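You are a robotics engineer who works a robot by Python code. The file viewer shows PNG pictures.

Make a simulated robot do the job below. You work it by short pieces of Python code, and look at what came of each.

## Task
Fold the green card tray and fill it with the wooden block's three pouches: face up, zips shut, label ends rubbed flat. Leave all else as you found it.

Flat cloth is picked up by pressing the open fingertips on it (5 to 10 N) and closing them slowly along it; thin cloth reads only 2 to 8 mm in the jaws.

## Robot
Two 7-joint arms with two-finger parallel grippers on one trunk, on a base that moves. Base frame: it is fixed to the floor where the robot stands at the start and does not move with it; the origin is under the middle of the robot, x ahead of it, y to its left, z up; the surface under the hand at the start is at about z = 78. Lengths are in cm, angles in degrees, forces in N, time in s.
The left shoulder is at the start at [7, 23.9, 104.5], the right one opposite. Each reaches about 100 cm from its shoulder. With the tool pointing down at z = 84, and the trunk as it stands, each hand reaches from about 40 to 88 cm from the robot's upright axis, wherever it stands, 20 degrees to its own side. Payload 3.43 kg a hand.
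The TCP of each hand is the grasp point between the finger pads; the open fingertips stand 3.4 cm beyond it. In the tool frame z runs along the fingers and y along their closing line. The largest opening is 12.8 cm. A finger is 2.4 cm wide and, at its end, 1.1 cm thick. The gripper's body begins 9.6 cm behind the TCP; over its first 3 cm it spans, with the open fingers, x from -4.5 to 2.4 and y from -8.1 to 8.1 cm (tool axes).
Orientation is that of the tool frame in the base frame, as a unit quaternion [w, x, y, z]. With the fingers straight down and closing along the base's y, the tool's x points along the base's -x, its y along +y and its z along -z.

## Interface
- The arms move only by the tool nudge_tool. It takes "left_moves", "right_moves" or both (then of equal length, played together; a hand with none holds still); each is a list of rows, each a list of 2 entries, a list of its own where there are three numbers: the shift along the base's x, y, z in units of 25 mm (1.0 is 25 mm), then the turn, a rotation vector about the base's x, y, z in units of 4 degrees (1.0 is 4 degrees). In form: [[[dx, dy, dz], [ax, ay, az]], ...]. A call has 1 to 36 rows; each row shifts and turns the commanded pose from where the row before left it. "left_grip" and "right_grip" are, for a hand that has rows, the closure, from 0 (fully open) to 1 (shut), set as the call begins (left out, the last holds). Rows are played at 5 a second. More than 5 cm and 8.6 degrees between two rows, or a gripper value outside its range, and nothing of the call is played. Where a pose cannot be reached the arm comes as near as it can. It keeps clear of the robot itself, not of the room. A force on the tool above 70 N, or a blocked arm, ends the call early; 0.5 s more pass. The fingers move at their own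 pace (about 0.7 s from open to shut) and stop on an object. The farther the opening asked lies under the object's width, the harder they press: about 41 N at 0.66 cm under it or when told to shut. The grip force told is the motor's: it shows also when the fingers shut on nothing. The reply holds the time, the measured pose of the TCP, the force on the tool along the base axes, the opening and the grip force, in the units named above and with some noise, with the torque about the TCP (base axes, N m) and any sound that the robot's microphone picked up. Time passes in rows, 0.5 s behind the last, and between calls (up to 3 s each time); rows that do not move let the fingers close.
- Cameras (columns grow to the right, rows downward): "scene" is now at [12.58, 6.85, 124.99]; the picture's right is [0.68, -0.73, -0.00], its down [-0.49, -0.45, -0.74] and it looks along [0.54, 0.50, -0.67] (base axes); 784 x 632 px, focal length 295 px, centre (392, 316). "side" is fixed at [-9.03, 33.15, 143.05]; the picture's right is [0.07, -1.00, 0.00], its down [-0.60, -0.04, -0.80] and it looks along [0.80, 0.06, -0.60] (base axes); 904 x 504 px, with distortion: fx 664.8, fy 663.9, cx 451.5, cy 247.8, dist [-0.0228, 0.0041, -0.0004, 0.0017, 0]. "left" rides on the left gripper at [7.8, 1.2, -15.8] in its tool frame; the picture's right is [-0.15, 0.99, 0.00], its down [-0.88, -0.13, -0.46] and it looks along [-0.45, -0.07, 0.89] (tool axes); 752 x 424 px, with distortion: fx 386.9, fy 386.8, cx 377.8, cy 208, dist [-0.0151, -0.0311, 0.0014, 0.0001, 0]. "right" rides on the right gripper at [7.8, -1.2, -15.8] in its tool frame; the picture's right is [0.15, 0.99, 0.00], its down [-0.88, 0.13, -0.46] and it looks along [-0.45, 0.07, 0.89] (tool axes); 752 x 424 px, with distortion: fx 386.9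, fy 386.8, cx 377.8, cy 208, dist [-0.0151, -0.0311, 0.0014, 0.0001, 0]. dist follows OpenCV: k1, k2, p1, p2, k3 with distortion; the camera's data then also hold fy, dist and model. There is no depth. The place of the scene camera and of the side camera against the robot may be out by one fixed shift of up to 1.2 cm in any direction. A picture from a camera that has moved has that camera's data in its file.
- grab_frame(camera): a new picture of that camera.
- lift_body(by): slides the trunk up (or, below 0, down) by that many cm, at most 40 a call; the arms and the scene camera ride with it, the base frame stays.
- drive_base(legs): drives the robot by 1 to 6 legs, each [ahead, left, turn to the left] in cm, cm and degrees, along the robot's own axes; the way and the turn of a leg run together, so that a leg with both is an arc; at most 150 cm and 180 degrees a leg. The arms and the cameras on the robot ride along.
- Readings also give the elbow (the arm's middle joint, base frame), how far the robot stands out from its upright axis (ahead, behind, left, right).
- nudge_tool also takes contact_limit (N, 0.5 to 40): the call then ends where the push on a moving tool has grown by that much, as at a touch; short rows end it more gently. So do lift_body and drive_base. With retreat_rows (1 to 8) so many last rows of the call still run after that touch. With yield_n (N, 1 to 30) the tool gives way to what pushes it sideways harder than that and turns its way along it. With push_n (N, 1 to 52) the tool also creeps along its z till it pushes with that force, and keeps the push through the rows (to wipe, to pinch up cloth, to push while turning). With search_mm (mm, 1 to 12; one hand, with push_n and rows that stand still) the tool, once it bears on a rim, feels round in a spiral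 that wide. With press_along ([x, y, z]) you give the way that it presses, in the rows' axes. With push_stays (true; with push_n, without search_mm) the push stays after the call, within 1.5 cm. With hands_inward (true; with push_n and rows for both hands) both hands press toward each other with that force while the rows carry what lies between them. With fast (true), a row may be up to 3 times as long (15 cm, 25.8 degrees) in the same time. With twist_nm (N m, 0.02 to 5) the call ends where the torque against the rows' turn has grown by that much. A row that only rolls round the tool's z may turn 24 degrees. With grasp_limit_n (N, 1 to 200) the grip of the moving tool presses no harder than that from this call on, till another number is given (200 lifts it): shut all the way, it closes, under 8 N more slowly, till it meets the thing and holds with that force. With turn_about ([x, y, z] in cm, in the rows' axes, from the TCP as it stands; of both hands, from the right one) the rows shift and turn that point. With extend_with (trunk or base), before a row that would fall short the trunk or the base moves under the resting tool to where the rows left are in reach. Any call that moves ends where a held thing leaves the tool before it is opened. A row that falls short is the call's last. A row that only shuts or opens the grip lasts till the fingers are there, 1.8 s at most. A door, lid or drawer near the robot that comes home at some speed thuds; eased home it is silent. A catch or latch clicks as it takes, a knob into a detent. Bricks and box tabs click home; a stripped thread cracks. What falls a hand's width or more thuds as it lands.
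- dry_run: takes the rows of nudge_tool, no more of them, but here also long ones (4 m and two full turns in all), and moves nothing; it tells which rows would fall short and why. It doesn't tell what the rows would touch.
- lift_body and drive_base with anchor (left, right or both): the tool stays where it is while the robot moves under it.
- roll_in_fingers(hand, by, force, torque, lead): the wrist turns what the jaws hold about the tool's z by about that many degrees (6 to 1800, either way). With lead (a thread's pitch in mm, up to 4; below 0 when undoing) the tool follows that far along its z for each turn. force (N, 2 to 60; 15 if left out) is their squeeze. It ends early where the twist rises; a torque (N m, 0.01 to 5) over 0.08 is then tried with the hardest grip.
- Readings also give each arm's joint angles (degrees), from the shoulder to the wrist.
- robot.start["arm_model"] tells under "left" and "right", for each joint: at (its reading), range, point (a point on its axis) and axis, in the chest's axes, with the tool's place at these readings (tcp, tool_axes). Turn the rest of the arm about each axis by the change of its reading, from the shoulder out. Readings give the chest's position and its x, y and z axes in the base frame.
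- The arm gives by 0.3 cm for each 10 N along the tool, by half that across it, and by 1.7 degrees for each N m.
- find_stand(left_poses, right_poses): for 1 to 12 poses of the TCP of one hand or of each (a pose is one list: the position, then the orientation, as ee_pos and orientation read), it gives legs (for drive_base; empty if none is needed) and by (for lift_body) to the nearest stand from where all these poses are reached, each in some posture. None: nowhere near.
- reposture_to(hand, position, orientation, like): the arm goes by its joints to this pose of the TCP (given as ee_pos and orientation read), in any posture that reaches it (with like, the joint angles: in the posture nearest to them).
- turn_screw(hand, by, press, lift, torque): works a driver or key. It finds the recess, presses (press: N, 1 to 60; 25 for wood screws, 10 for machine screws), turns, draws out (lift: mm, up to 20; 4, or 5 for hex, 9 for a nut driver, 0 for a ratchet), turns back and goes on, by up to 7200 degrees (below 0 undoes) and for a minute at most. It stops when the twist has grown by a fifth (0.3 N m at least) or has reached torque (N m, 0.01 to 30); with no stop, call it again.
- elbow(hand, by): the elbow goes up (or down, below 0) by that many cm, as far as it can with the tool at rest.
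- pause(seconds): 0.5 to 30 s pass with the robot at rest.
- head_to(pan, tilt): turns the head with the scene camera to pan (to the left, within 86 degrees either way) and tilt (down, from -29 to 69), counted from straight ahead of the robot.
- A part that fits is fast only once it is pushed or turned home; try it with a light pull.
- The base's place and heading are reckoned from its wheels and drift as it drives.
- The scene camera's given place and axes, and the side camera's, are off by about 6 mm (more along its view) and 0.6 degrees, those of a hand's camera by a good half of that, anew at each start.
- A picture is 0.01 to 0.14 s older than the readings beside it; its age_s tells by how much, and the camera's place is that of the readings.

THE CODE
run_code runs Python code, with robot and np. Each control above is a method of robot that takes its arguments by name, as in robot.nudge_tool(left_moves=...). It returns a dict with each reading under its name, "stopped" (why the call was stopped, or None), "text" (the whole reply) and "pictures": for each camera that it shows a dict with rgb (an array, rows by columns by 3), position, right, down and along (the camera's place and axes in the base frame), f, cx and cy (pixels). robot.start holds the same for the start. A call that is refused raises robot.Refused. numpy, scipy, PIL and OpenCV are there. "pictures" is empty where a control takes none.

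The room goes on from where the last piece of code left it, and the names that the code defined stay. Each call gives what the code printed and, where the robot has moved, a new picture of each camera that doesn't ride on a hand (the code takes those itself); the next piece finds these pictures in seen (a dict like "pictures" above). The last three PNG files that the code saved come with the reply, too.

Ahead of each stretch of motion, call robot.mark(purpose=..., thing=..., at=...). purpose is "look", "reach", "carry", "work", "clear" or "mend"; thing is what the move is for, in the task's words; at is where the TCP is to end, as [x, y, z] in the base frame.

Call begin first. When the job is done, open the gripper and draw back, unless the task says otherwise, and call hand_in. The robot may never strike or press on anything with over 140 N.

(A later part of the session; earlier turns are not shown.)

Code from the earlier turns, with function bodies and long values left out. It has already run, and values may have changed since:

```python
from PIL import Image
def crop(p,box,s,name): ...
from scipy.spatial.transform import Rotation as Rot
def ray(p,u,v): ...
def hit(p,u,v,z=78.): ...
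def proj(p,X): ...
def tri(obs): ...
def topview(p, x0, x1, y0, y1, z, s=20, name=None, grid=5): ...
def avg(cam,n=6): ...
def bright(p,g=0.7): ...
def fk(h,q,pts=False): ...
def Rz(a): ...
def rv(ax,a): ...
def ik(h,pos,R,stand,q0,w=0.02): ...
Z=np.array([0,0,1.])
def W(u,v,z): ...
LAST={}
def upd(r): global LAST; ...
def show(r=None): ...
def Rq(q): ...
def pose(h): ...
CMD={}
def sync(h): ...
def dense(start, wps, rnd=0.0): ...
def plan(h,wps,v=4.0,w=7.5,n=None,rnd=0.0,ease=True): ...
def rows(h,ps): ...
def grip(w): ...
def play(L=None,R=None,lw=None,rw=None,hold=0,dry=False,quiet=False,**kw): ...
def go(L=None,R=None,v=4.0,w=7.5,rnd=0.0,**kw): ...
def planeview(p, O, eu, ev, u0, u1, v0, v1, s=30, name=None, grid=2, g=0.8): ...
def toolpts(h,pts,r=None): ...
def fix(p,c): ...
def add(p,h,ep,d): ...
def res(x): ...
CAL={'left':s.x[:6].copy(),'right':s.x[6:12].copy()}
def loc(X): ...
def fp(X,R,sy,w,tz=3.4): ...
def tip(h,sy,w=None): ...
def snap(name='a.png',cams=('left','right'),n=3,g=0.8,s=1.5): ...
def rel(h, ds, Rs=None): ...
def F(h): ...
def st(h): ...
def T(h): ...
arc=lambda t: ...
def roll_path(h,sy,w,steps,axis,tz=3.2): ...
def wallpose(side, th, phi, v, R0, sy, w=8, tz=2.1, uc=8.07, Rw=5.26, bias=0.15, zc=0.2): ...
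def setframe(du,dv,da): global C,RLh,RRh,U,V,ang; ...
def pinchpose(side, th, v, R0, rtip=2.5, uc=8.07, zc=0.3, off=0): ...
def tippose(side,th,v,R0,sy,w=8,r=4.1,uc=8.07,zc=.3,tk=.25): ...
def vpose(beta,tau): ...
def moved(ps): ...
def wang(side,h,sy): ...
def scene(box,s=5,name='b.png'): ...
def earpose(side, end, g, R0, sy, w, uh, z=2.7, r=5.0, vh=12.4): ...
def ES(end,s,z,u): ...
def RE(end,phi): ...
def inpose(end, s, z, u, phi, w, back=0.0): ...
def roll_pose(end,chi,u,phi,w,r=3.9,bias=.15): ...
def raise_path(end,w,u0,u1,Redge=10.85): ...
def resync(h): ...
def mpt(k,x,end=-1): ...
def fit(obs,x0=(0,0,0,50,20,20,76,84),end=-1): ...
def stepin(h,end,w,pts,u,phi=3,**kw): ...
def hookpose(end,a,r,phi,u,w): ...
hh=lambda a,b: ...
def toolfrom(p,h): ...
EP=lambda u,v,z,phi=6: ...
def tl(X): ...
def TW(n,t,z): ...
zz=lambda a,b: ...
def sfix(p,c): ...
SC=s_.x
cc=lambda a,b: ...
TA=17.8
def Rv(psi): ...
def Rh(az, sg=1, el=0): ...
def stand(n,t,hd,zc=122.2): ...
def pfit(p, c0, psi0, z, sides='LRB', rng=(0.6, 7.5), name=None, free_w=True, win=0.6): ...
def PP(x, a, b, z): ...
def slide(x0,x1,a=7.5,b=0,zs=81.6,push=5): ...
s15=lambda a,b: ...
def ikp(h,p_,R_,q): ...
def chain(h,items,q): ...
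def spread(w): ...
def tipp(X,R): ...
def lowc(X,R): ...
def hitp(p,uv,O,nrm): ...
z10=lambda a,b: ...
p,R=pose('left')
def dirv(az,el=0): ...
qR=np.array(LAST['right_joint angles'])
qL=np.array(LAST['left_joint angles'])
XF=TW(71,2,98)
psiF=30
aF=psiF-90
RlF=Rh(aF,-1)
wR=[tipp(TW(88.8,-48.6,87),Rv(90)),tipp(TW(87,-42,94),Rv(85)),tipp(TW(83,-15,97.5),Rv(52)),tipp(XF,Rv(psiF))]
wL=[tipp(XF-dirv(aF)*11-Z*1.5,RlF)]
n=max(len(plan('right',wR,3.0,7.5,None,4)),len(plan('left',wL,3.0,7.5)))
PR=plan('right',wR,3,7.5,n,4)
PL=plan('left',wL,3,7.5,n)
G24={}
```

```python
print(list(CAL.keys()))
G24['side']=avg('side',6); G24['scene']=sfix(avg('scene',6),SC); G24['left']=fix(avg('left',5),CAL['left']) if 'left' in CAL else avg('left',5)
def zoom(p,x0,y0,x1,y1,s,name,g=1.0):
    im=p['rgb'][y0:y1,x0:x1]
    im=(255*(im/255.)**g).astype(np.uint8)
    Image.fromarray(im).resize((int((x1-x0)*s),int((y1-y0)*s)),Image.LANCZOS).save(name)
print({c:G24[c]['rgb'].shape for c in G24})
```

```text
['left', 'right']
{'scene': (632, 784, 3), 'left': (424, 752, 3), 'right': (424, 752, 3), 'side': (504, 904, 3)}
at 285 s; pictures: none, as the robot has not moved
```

```python
zoom(G24['side'],480,130,660,240,8,'a.png',1.2); zoom(G24['scene'],315,355,415,460,9,'b.png',1.2); zoom(G24['left'],270,0,470,250,5,'c.png',1.4)
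```

```text
at 285 s; pictures: a.png, b.png, c.png
```

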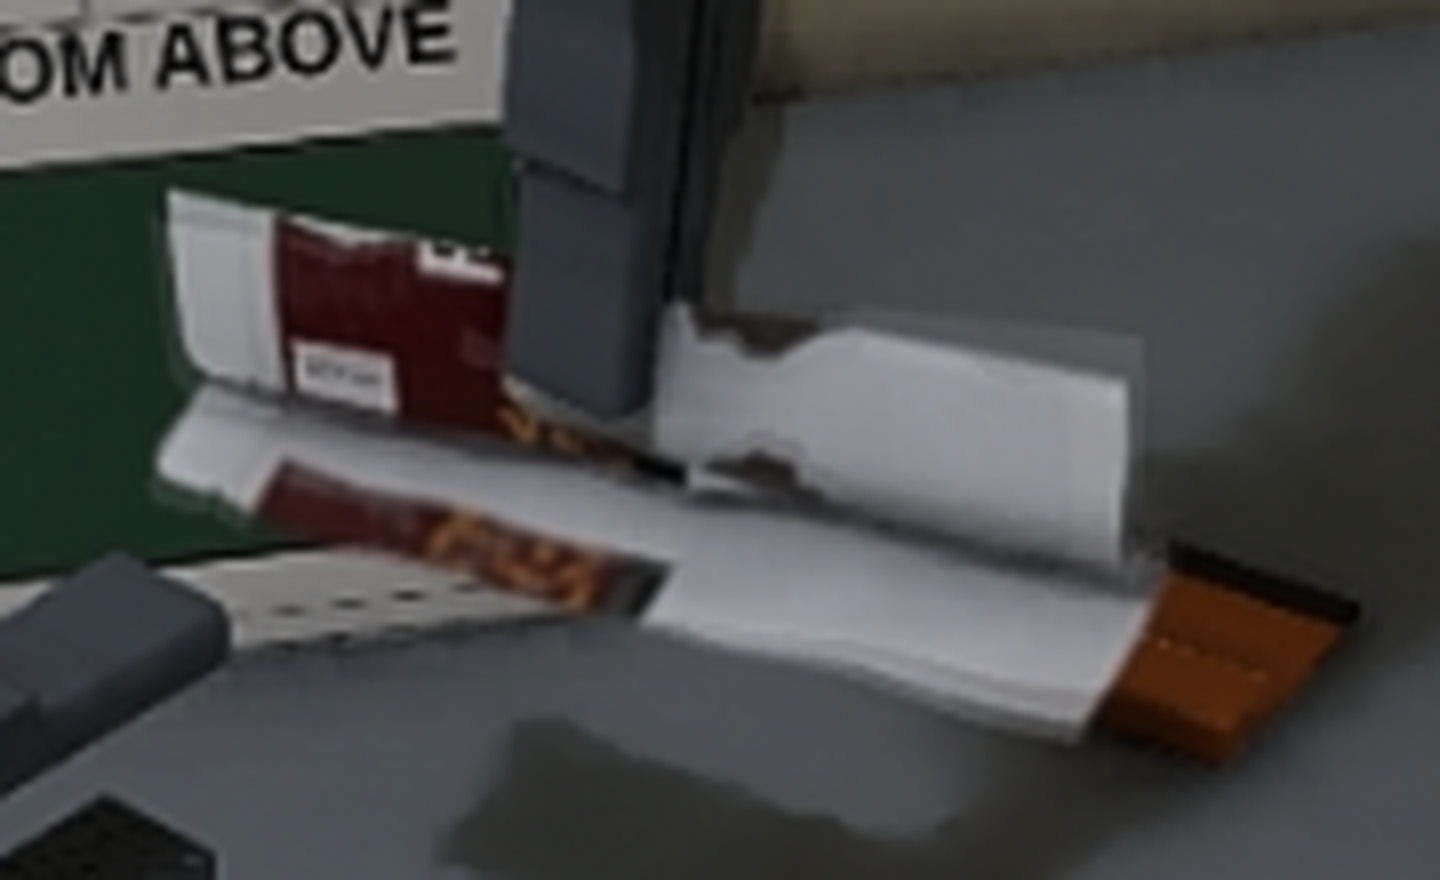

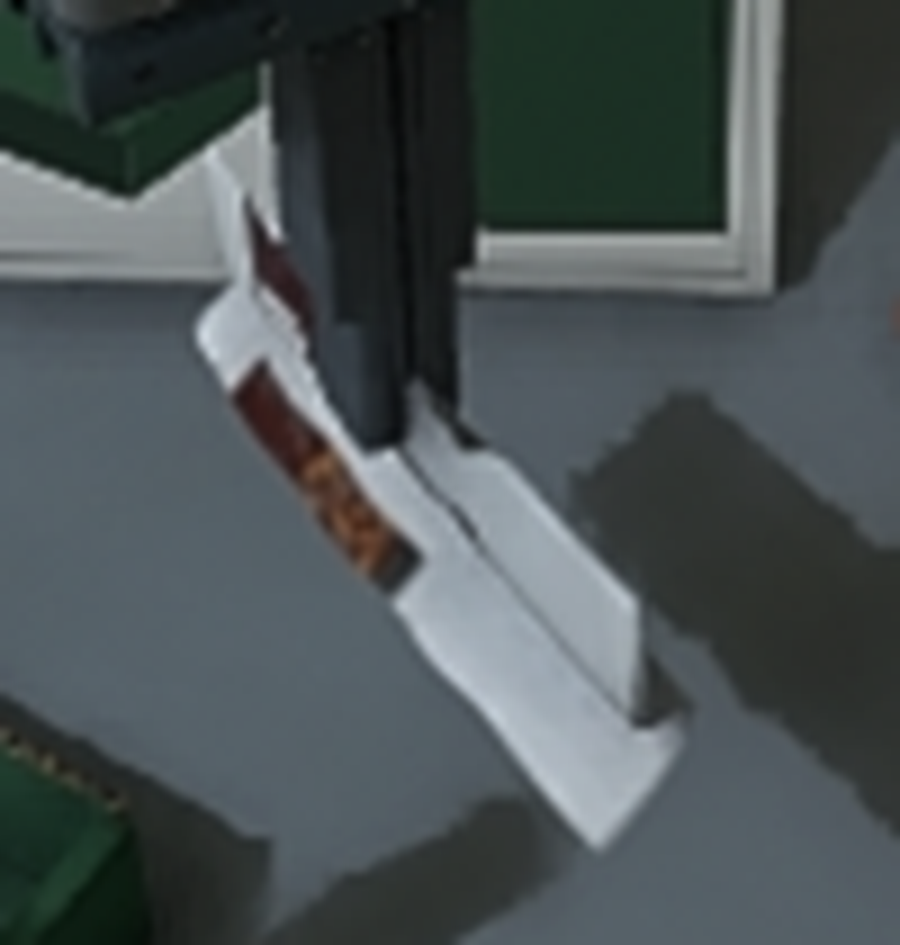

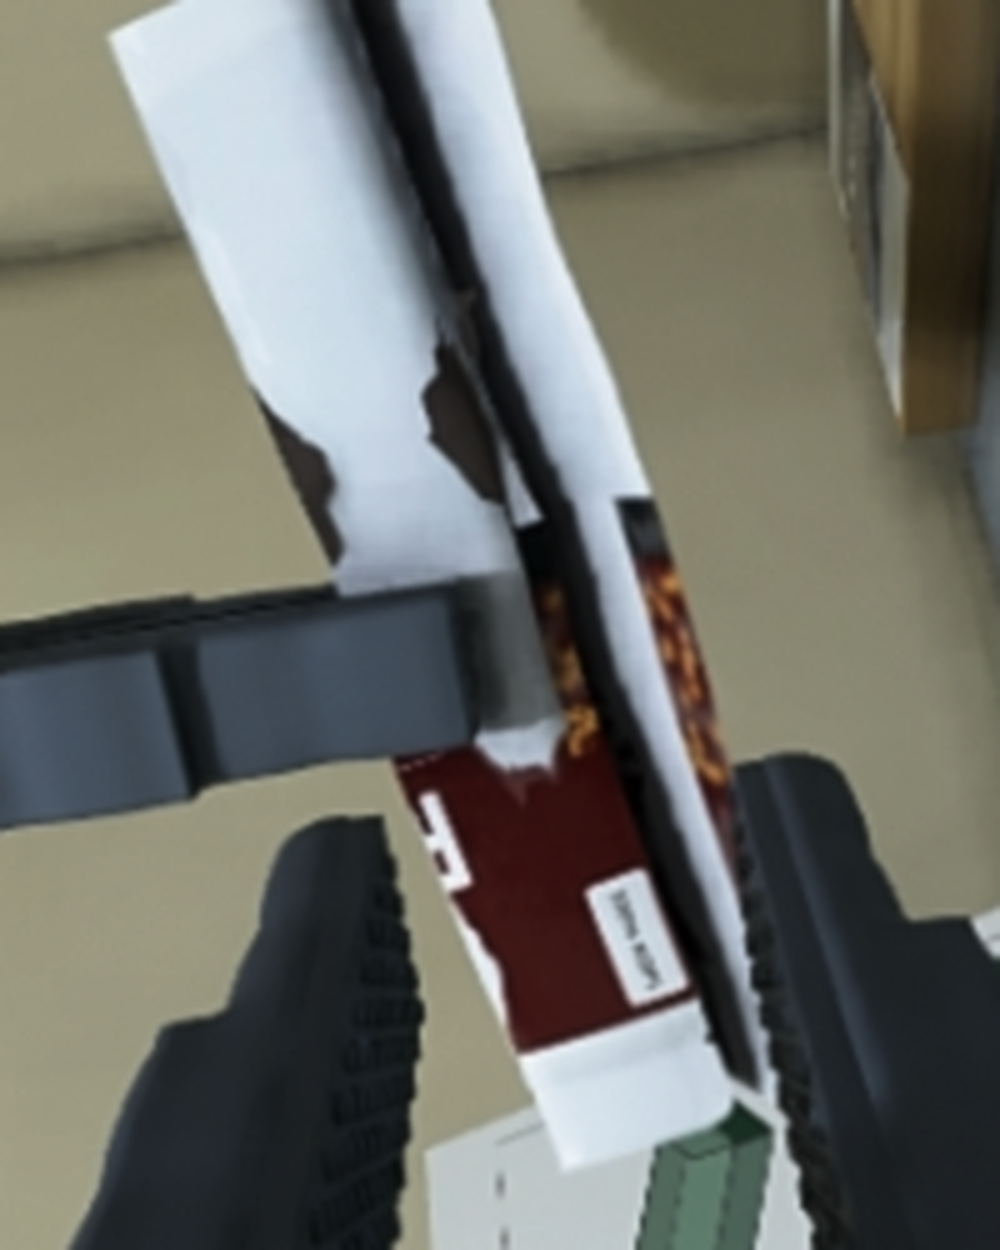

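```python
def cp(p,x0,y0,s): return lambda a,b:(p,x0+(a+.5)/s-.5,y0+(b+.5)/s-.5)
sd=cp(G24['side'],480,130,8); sc=cp(G24['scene'],315,355,9); lf=cp(G24['left'],270,0,5)
XR=(tip('right',1)+tip('right',-1))/2
eS=dirv(psiF); eO=dirv(psiF+90)
def fl(X): d=np.array(X)-XR; return np.array([d@eS,d@eO,d[2]]).round(2)
pts={'lab out':[sd(640,625),sc(392,598),lf(652,497)],'lab in':[sd(672,565),sc(422,558),lf(615,497)],'footA':[sd(1080,742),sc(600,850)],'zipA':[sd(158,470),sc(197,335)],
'ridge foot':[sd(1128,380),sc(638,603),lf(108,38)],'ridge zip':[sd(168,188),sc(207,150),lf(563,1170)],'labtop out':[sd(252,520),sc(232,393)],'labtop in':[sd(285,460),sc(265,360)],'fold foot':[sd(1155,590),sc(685,735)],
'finger':[sd(612,418),sc(358,448),lf(458,590)]}
for k,o in pts.items():
    X,e=tri(o); s='%-11s %s %s'%(k,fl(X),e)
    if len(o)==3:
        X,e=tri(o[1:]); s+='  scene+left %s %s'%(fl(X),e)
    print(s)
print(fl(tip('left',1)),fl(tip('left',-1)))
```

```text
lab out     [-1.94  1.48 -3.26] [0.76, 0.75, 0.43]  scene+left [-2.21  1.07 -3.07] [0.43, 0.43]
lab in      [-1.78  0.56 -2.68] [0.73, 0.72, 0.36]  scene+left [-2.06  0.19 -2.53] [0.38, 0.38]
footA       [-9.51  0.3  -3.15] [0.69, 0.69]
zipA        [10.26  0.53 -6.71] [0.32, 0.32]
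ridge foot  [-9.03 -0.47  3.47] [0.81, 0.94, 0.38]  scene+left [-9.43 -0.89  3.65] [0.53, 0.53]
ridge zip   [ 9.98  0.22 -0.27] [0.78, 0.63, 0.42]  scene+left [ 9.72 -0.11 -0.03] [0.32, 0.32]
labtop out  [ 7.92  0.58 -6.67] [0.31, 0.31]
labtop in   [ 7.96 -0.37 -5.92] [0.4, 0.4]
fold foot   [-9.09 -1.99 -1.57] [0.74, 0.74]
finger      [-0.69  1.23 -0.03] [0.69, 0.5, 0.32]  scene+left [-0.96  0.88  0.13] [0.12, 0.12]
[-0.45 11.23 -3.26] [-0.44 11.22  0.19]
at 285 s; pictures: none, as the robot has not moved
```

```python
G24['right']=fix(avg('right',5),CAL['right'])
zoom(G24['right'],340,0,460,200,6,'a.png',1.3)
def hitpl(o_,P,N):
    o,d=ray(*o_); return o+d*((P-o)@N)/(d@N)
for a,b in ((490,0),(545,205),(610,370),(652,497),(700,650),(738,790)):
    print([fl(hitpl(lf(a,b),XR+eO*o,eO)) for o in (0.5,1.5)])
print('flap edge',[fl(hitpl(lf(a,b),XR,eO)) for a,b in ((540,520),(600,740),(695,1000))])
```

```text
[array([-8.61,  0.5 , -1.52]), array([-8.58,  1.5 , -1.54])]
[array([-5.95,  0.5 , -1.88]), array([-6.02,  1.5 , -1.88])]
[array([-3.61,  0.5 , -2.48]), array([-3.76,  1.5 , -2.47])]
[array([-1.72,  0.5 , -2.86]), array([-1.93,  1.5 , -2.83])]
[array([ 0.71,  0.5 , -3.31]), array([ 0.42,  1.5 , -3.27])]
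[array([ 3.07,  0.5 , -3.66]), array([ 2.7,  1.5, -3.6])]
flap edge [array([-1.52, -0.  , -1.15]), array([ 2.09,  0.  , -1.58]), array([ 6.94,  0.  , -2.58])]
at 290 s; pictures: a.png
```

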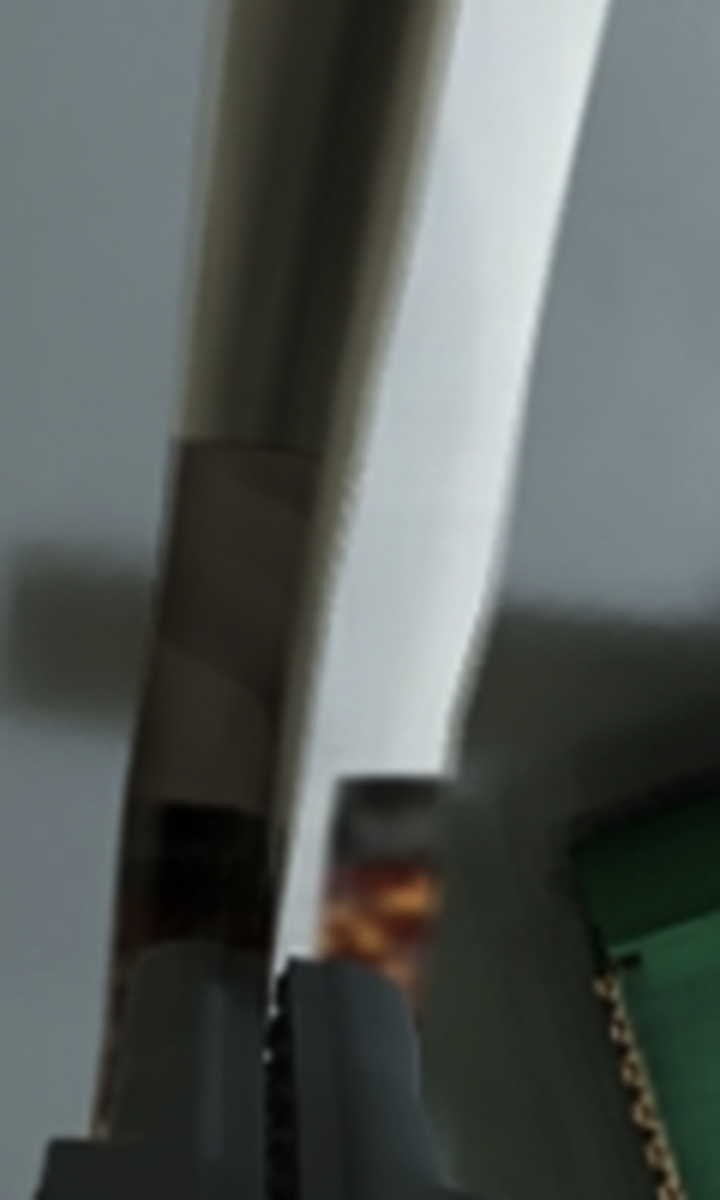

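```python
rt=cp(G24['right'],340,0,6)
for k,o in {'out':[rt(447,778),lf(652,497)],'in':[rt(337,776),lf(615,497)]}.items():
    X,e=tri(o); print(k,fl(X),e)
print('far fold', fl(hitpl(rt(125,800),XR-Z*1.2,Z)))
# check against the right finger's corners in the left picture
for s_ in (-1.2,1.2):
    print((proj(G24['left'],XR+eS*s_+eO*1.15)[0]-[270,0])*5)
```

```text
out [-2.03  1.7  -2.84] [0.06, 0.06]
in [-1.95  0.61 -2.35] [0.13, 0.13]
far fold [-1.89 -1.39 -1.2 ]
[465.03 567.96]
[490.64 721.9 ]
at 290 s; pictures: none, as the robot has not moved
```

```python
Xo,_=tri([rt(447,778),lf(652,497)])
u=proj(G24['scene'],Xo)[0]-np.array(sc(392,598)[1:]); us=proj(G24['side'],Xo)[0]-np.array(sd(640,625)[1:]); print('px offsets',u,us)
def sc2(a,b): p,x,y=sc(a,b); return (p,x+u[0],y+u[1])
def sd2(a,b): p,x,y=sd(a,b); return (p,x+us[0],y+us[1])
for k,o in {'labtop':[sd2(252,520),sc2(232,393)],'zipA':[sd2(158,470),sc2(197,335)],'footA':[sd2(1080,742),sc2(600,850)],'rz':[sd2(168,188),sc2(207,150)]}.items():
    X,e=tri(o); print(k,fl(X),e)
for f_,a in ((sc2,(232,393)),(sd2,(252,520))): print(fl(hitpl(f_(*a),XR+eS*6.1,eS)))
e1=eS-0.18*Z; e1/=np.linalg.norm(e1); ez=np.cross(e1,eO)
dS=np.cos(np.radians(24))*eO-np.sin(np.radians(24))*ez; Pf=np.array([e1,dS,np.cross(e1,dS)]).T
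E=XR+2.8*eS+1.6*eO-3.62*Z
Pt=np.array([eS,eO,Z]).T; E2=TW(71,4,102)
Q=Pt@Pf.T
pR=(E2+Q@(CMD['right'][0]-E),Q@CMD['right'][1])
def pf(X): return (Pt.T@(np.array(X)-E2)).round(2)
print('right tips in strip frame',pf(pR[0]+3.4*pR[1][:,2]), 'dir',(Pt.T@pR[1][:,2]).round(2))
def about(ps,ax,deg,c):
    M=Rot.from_rotvec(np.radians(deg)*np.array(ax)).as_matrix(); return (c+M@(ps[0]-c),M@ps[1])
qR=np.array(LAST['right_joint angles'])
chain('right',[('lev',*pR)]+[('r%d'%d,*about(pR,eS,d,E2-eO*3.4)) for d in (30,66,85,100)],qR)
```

```text
px offsets [-4.49 -1.79] [ 5.44 -3.27]
labtop [ 6.31  1.9  -4.35] [0.19, 0.19]
zipA [ 8.52  1.88 -4.34] [0.18, 0.18]
footA [-10.28   1.32  -1.41] [0.22, 0.22]
rz [9.81 0.55 0.28] [0.18, 0.18]
[ 6.1   2.04 -3.81]
[ 6.1   1.95 -4.41]
right tips in strip frame [-3.59 -2.7   2.18] dir [ 0.18  0.4  -0.9 ]
lev      [100.  75. -88. 137. 100. -70.  70.] e 0.01 mg 6 elbow [ 72. -45. 124.] wrist [ 71. -12. 128.]
r30      [ 93.  90. -96. 129. 127. -45.  32.] e 0.01 mg 14 elbow [ 64. -54. 121.] wrist [ 76. -22. 120.]
r66      [ 130.  104. -146.  123.  163.  -47.   -6.] e 5.03 mg 0 elbow [ 57. -57. 114.] wrist [ 77. -30. 108.]
r85      [ 136.  121. -146.  123.  163.  -55.    1.] e 11.26 mg 0 elbow [ 49. -58. 105.] wrist [ 73. -35. 104.]
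r100     [ 162.  146. -146.  113.  148.  -74.   25.] e 12.17 mg 0 elbow [ 45. -46.  88.] wrist [ 76. -35.  98.]
at 290 s; pictures: none, as the robot has not moved
```

```python
qL=np.array(LAST['left_joint angles'])
E=XR+2.8*eS+1.8*eO-3.62*Z
for X0,psi in (((72,22,103),30),((74,20,103),10),((74,14,103),10),((76,22,103),20)):
    print(X0,psi)
    s_,o_=dirv(psi),dirv(psi+90)
    Pt=np.array([s_,o_,Z]).T; E2=TW(*X0); Q=Pt@Pf.T
    pR=(E2+Q@(CMD['right'][0]-E),Q@CMD['right'][1])
    chain('right',[('lev',*pR)]+[('r%d'%d,*about(pR,s_,d,E2-o_*3.4)) for d in (30,66,90)],qR)
    Rl=Rh(psi-90,-1)
    chain('left',[('in',*tipp(E2-o_*2.3,Rl)),('roll',*about(tipp(E2-o_*2.3,Rl),o_,-90,E2))],qL)
```

```text
(72, 22, 103) 30
lev      [ 97.  48. -86. 121.  93. -70.  82.] e 0.00 mg 22 elbow [ 79. -27. 126.] wrist [ 72.   6. 129.]
r30      [ 80.  64. -79. 122. 105. -42.  61.] e 0.00 mg 21 elbow [ 76. -38. 118.] wrist [ 77.  -4. 121.]
r66      [ 27.  57. -34. 114. 140. -37.  14.] e 0.00 mg 23 elbow [ 68. -41. 101.] wrist [ 81. -10. 104.]
r90      [ 10.  33. -11. 104. 143. -54.   7.] e 0.00 mg 20 elbow [ 58. -33.  86.] wrist [80. -8. 93.]
in       [ 41.  17. -38.  91. 113. -58.  28.] e 0.00 mg 39 elbow [28. 44. 92.] wrist [ 60.  43. 103.]
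roll     [ 37.  12. -30.  91. 106. -65. -59.] e 0.00 mg 34 elbow [28. 41. 90.] wrist [ 60.  43. 103.]
(74, 20, 103) 10
lev      [ 98.  48. -86. 127.  84. -74. 109.] e 0.00 mg 16 elbow [ 79. -27. 126.] wrist [ 68.   5. 129.]
r30      [ 83.  67. -83. 136.  67. -41. 109.] e 0.01 mg 7 elbow [ 75. -40. 120.] wrist [ 70.  -7. 121.]
r66      [ 31.  70. -53. 130.  65.   3.  88.] e 0.01 mg 13 elbow [ 68. -46. 108.] wrist [ 71. -13. 104.]
r90      [ 26.  61. -60. 118.  51.  35.  96.] e 0.00 mg 25 elbow [ 67. -43. 102.] wrist [ 71. -11.  93.]
in       [ 51.   7. -39.  67. 122. -82.  15.] e 0.00 mg 29 elbow [37. 41. 97.] wrist [ 70.  44. 103.]
roll     [ 48.   2. -29.  67. 113. -88. -72.] e 0.00 mg 24 elbow [37. 39. 95.] wrist [ 70.  44. 103.]
(74, 14, 103) 10
lev      [ 99.  57. -87. 133.  86. -74. 106.] e 0.01 mg 10 elbow [ 78. -33. 126.] wrist [ 68.  -1. 129.]
r30      [ 86.  77. -88. 139.  75. -36.  99.] e 0.01 mg 4 elbow [ 71. -46. 121.] wrist [ 70. -13. 121.]
r66      [ 67.  82. -99. 131.  64.  21.  91.] e 0.01 mg 12 elbow [ 68. -50. 117.] wrist [ 71. -19. 104.]
r90      [  53.   71. -100.  120.   60.   54.   88.] e 0.00 mg 23 elbow [ 71. -45. 111.] wrist [ 71. -17.  93.]
in       [ 48.   4. -41.  73. 119. -76.  18.] e 0.00 mg 26 elbow [37. 39. 95.] wrist [ 70.  38. 103.]
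roll     [ 45.  -0. -33.  73. 111. -82. -69.] e 0.00 mg 22 elbow [37. 36. 94.] wrist [ 70.  38. 103.]
(76, 22, 103) 20
lev      [ 97.  48. -87. 119.  89. -71.  90.] e 0.00 mg 24 elbow [ 79. -27. 126.] wrist [ 73.   6. 129.]
r30      [ 83.  65. -83. 124.  93. -38.  77.] e 0.00 mg 19 elbow [ 76. -39. 119.] wrist [ 77.  -5. 121.]
r66      [ 20.  55. -26. 117. 126. -30.  26.] e 0.00 mg 26 elbow [ 66. -41.  99.] wrist [ 79. -11. 104.]
r90      [  7.  32.  -9. 106. 141. -45.   4.] e 0.00 mg 22 elbow [ 56. -34.  86.] wrist [78. -9. 93.]
in       [ 49.   9. -38.  71. 119. -73.  18.] e 0.00 mg 31 elbow [35. 42. 96.] wrist [ 68.  45. 103.]
roll     [ 46.   5. -29.  71. 111. -78. -69.] e 0.00 mg 27 elbow [35. 40. 94.] wrist [ 68.  45. 103.]
at 290 s; pictures: none, as the robot has not moved
```

```python
Pt=np.array([eS,eO,Z]).T; E2=TW(72,21,106); Q=Pt@Pf.T
pR=(E2+Q@(CMD['right'][0]-E),Q@CMD['right'][1])
pL=tipp(E2+eO*1.5,RlF)
n=11
PR=plan('right',[pR],n=n); PL=plan('left',[pL],n=n)
play(PL,PR,dry=True)
robot.mark(purpose='mend',thing='Flores pouch: reach for its edge strip with the left hand',at=list(pL[0]))
r=play(PL,PR,lw=1.4,hold=1)
G25=snap('a.png',['left','right'],n=4,g=1.2,s=1.7)
G25['side']=avg('side',4); zoom(G25['side'],300,40,560,200,5,'b.png',1.1)
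print(pf(tip('left',1)),pf(tip('left',-1)),pf(tip('right',1)),pf(tip('right',-1)))
```

```text
every row is in reach
t 296.8 stopped None
  left [58.24, 45.32, 106.01] [0.288, -0.289, 0.646, -0.645] F [0.2, 0.4, -0.5] T [0.04, 0.0, -0.02] w 1.36 g 0.0 q [ 41.  21. -36.  97. 114. -58.  32.] el [10. 53. 93.]
  right [62.8, 35.98, 111.33] [-0.007, -0.377, 0.899, 0.224] F [-0.4, -0.2, 0.5] T [-0.01, 0.0, 0.04] w 0.05 g 41.1 q [100.  50. -85. 123.  96. -72.  82.] el [ 84.  -2. 128.]
  > left joints allow a turn about the tool's z of: [210.0, -170.0]
  > right joints allow a turn about the tool's z of: [90.0, -250.0]
  > stops so far: 1, the hardest at 103 N
[-0.14  1.71 -0.68] [-0.14  1.71  0.68] [-3.43 -3.15  2.28] [-3.43 -3.2   2.26]
at 302 s; pictures: scene, side, a.png, b.png
```

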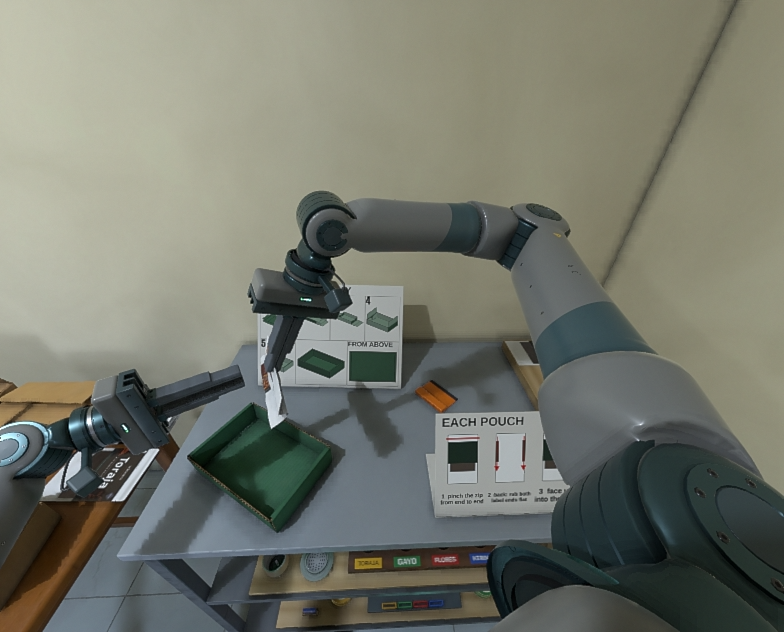

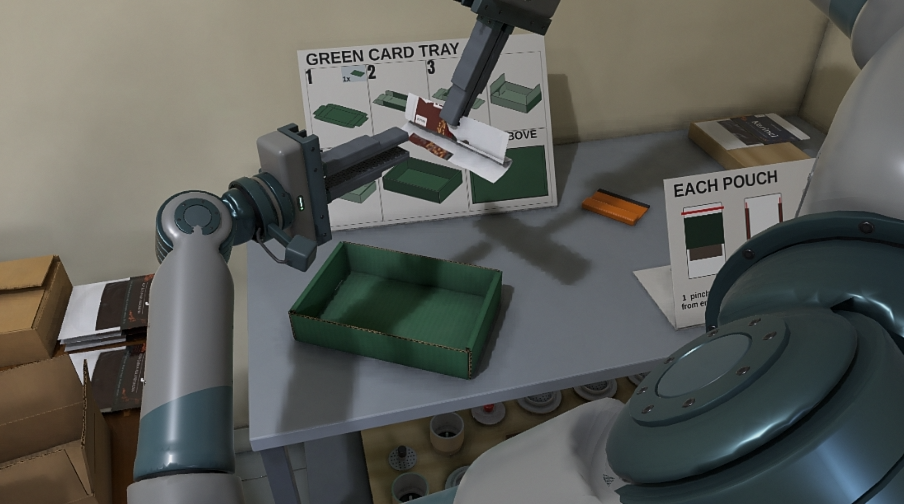

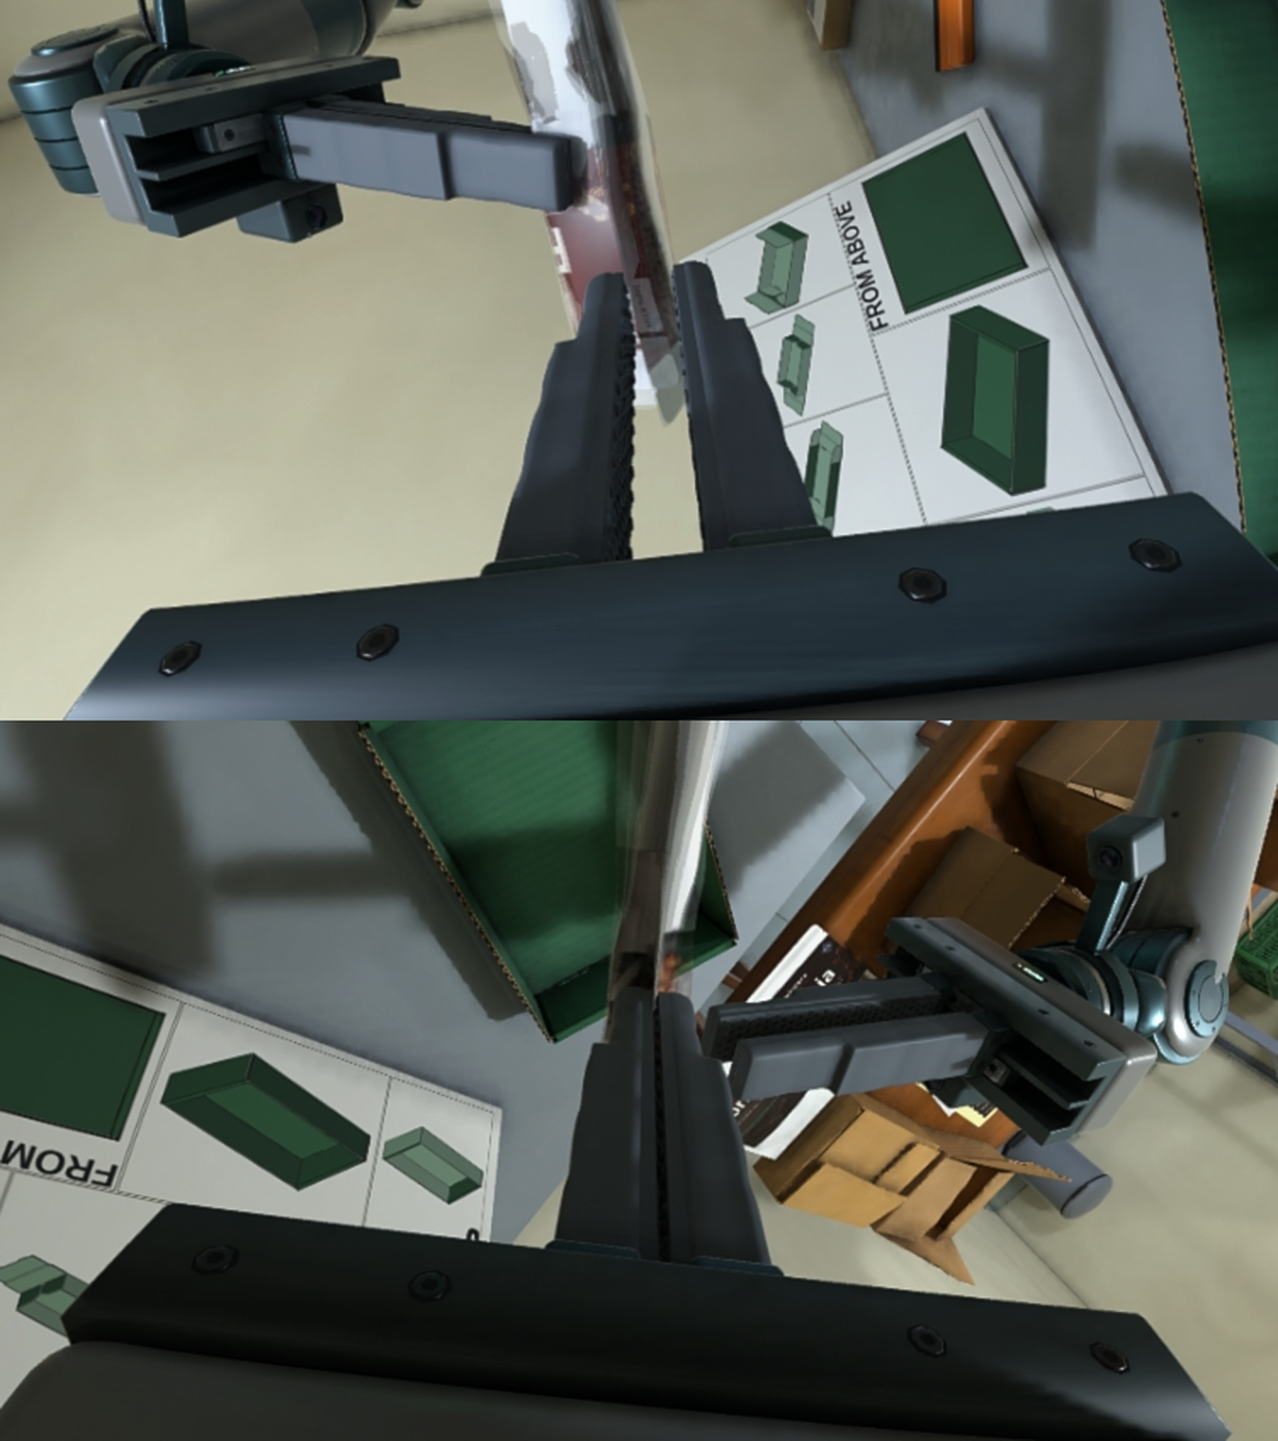

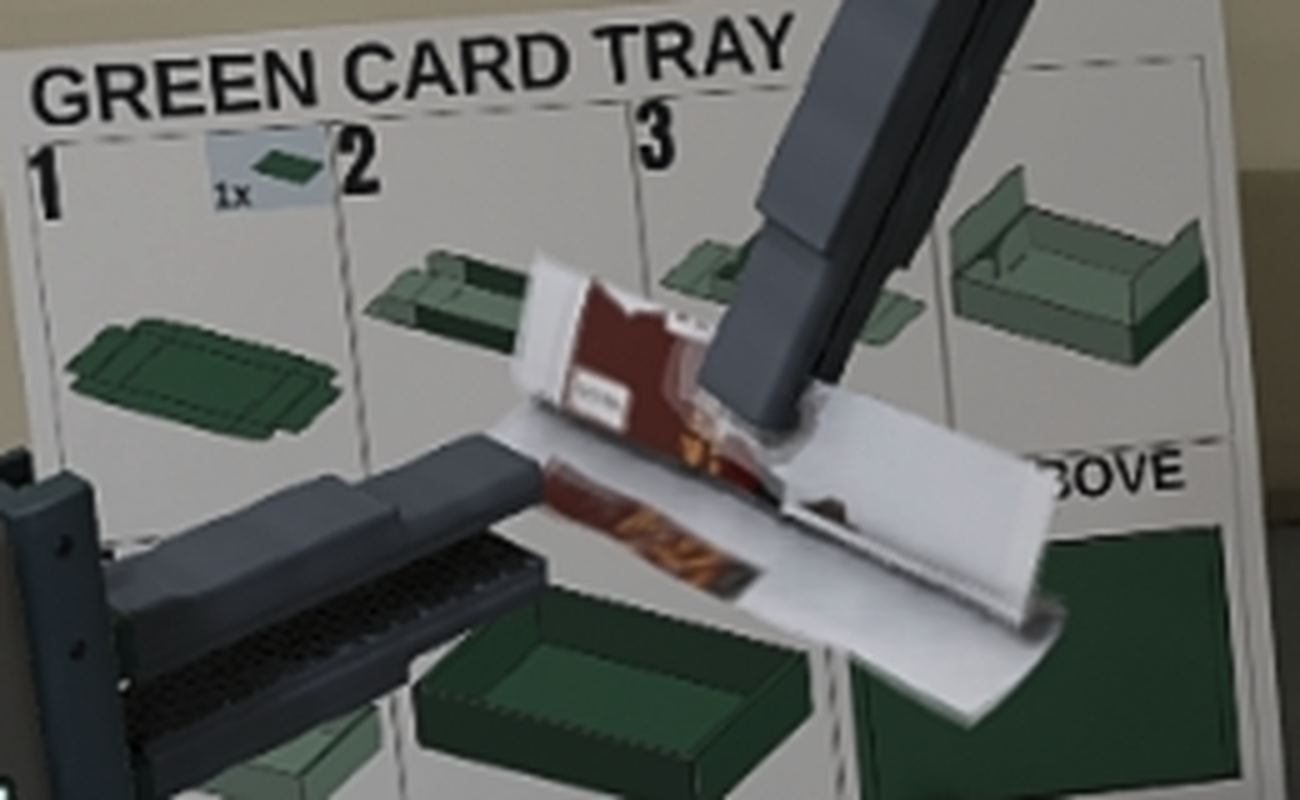

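```python
fr=[fix(avg('left',1),CAL['left']) for i in range(4)]
im=np.hstack([f['rgb'][0:270,280:440] for f in fr]); Image.fromarray(im).resize((im.shape[1]*3,im.shape[0]*3),Image.LANCZOS).save('a.png')
for o in (0,):
    print(proj(fr[0],[E2+eS*s_ for s_ in (-5,-2,0,3)]).round(1))
```

```text
[[374.4  73. ]
 [383.  130.8]
 [388.1 165.4]
 [395.  212.4]]
at 306 s; pictures: a.png
```

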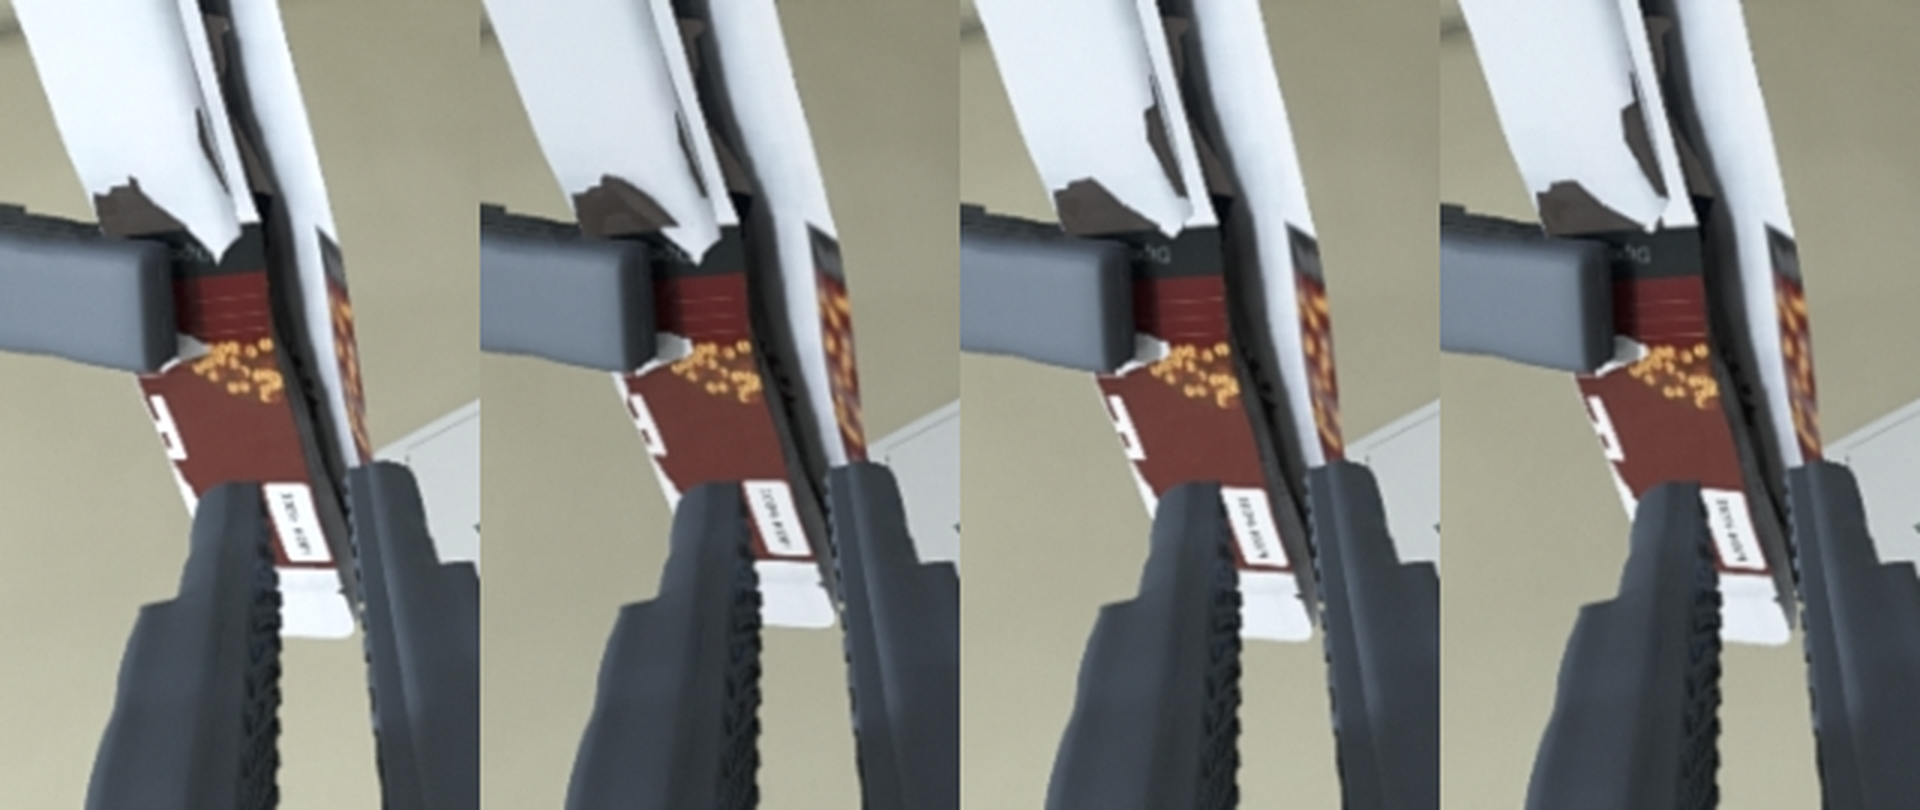

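```python
pL1=tipp(E2+eO*1.3-Z*0.85,RlF); pL2=tipp(E2-eO*1.6-Z*0.85,RlF)
robot.mark(purpose='mend',thing='Flores pouch: pinch its edge strip',at=list(pL2[0]))
r=play(L=[pL1,tipp(E2-eO*0.3-Z*0.85,RlF),pL2],lw=1.9,quiet=True)
f0=fix(avg('left',1),CAL['left'])
r=play(L=[pL2],lw=0.0,grasp_limit_n=25)
fr=[f0]+[fix(avg('left',1),CAL['left']) for i in range(2)]
im=np.hstack([f['rgb'][0:300,260:460] for f in fr]); Image.fromarray(im).resize((im.shape[1]*3,im.shape[0]*3),Image.LANCZOS).save('a.png')
G26={'side':avg('side',2),'right':fix(avg('right',1),CAL['right']),'left':fr[-1]}; zoom(G26['side'],300,40,560,200,5,'b.png',1.1); zoom(G26['right'],250,0,550,300,3,'c.png',1.0)
```

```text
t 308.9 stopped None
  left [60.67, 43.1, 105.12] [0.289, -0.288, 0.646, -0.645] F [0.8, -0.5, 0.2] T [0.01, -0.03, -0.01] w 0.08 g 40.7 q [ 41.  18. -38.  96. 111. -56.  32.] el [12. 51. 93.]
  right [62.82, 35.97, 111.33] [-0.007, -0.377, 0.899, 0.224] F [0.1, -1.1, -0.5] T [-0.04, 0.02, -0.02] w 0.0 g 34.2 q [100.  50. -85. 123.  96. -72.  82.] el [ 84.  -2. 128.]
  > left joints allow a turn about the tool's z of: [200.0, -170.0]
  > stops so far: 1, the hardest at 103 N
at 311 s; pictures: scene, side, a.png, b.png, c.png
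```

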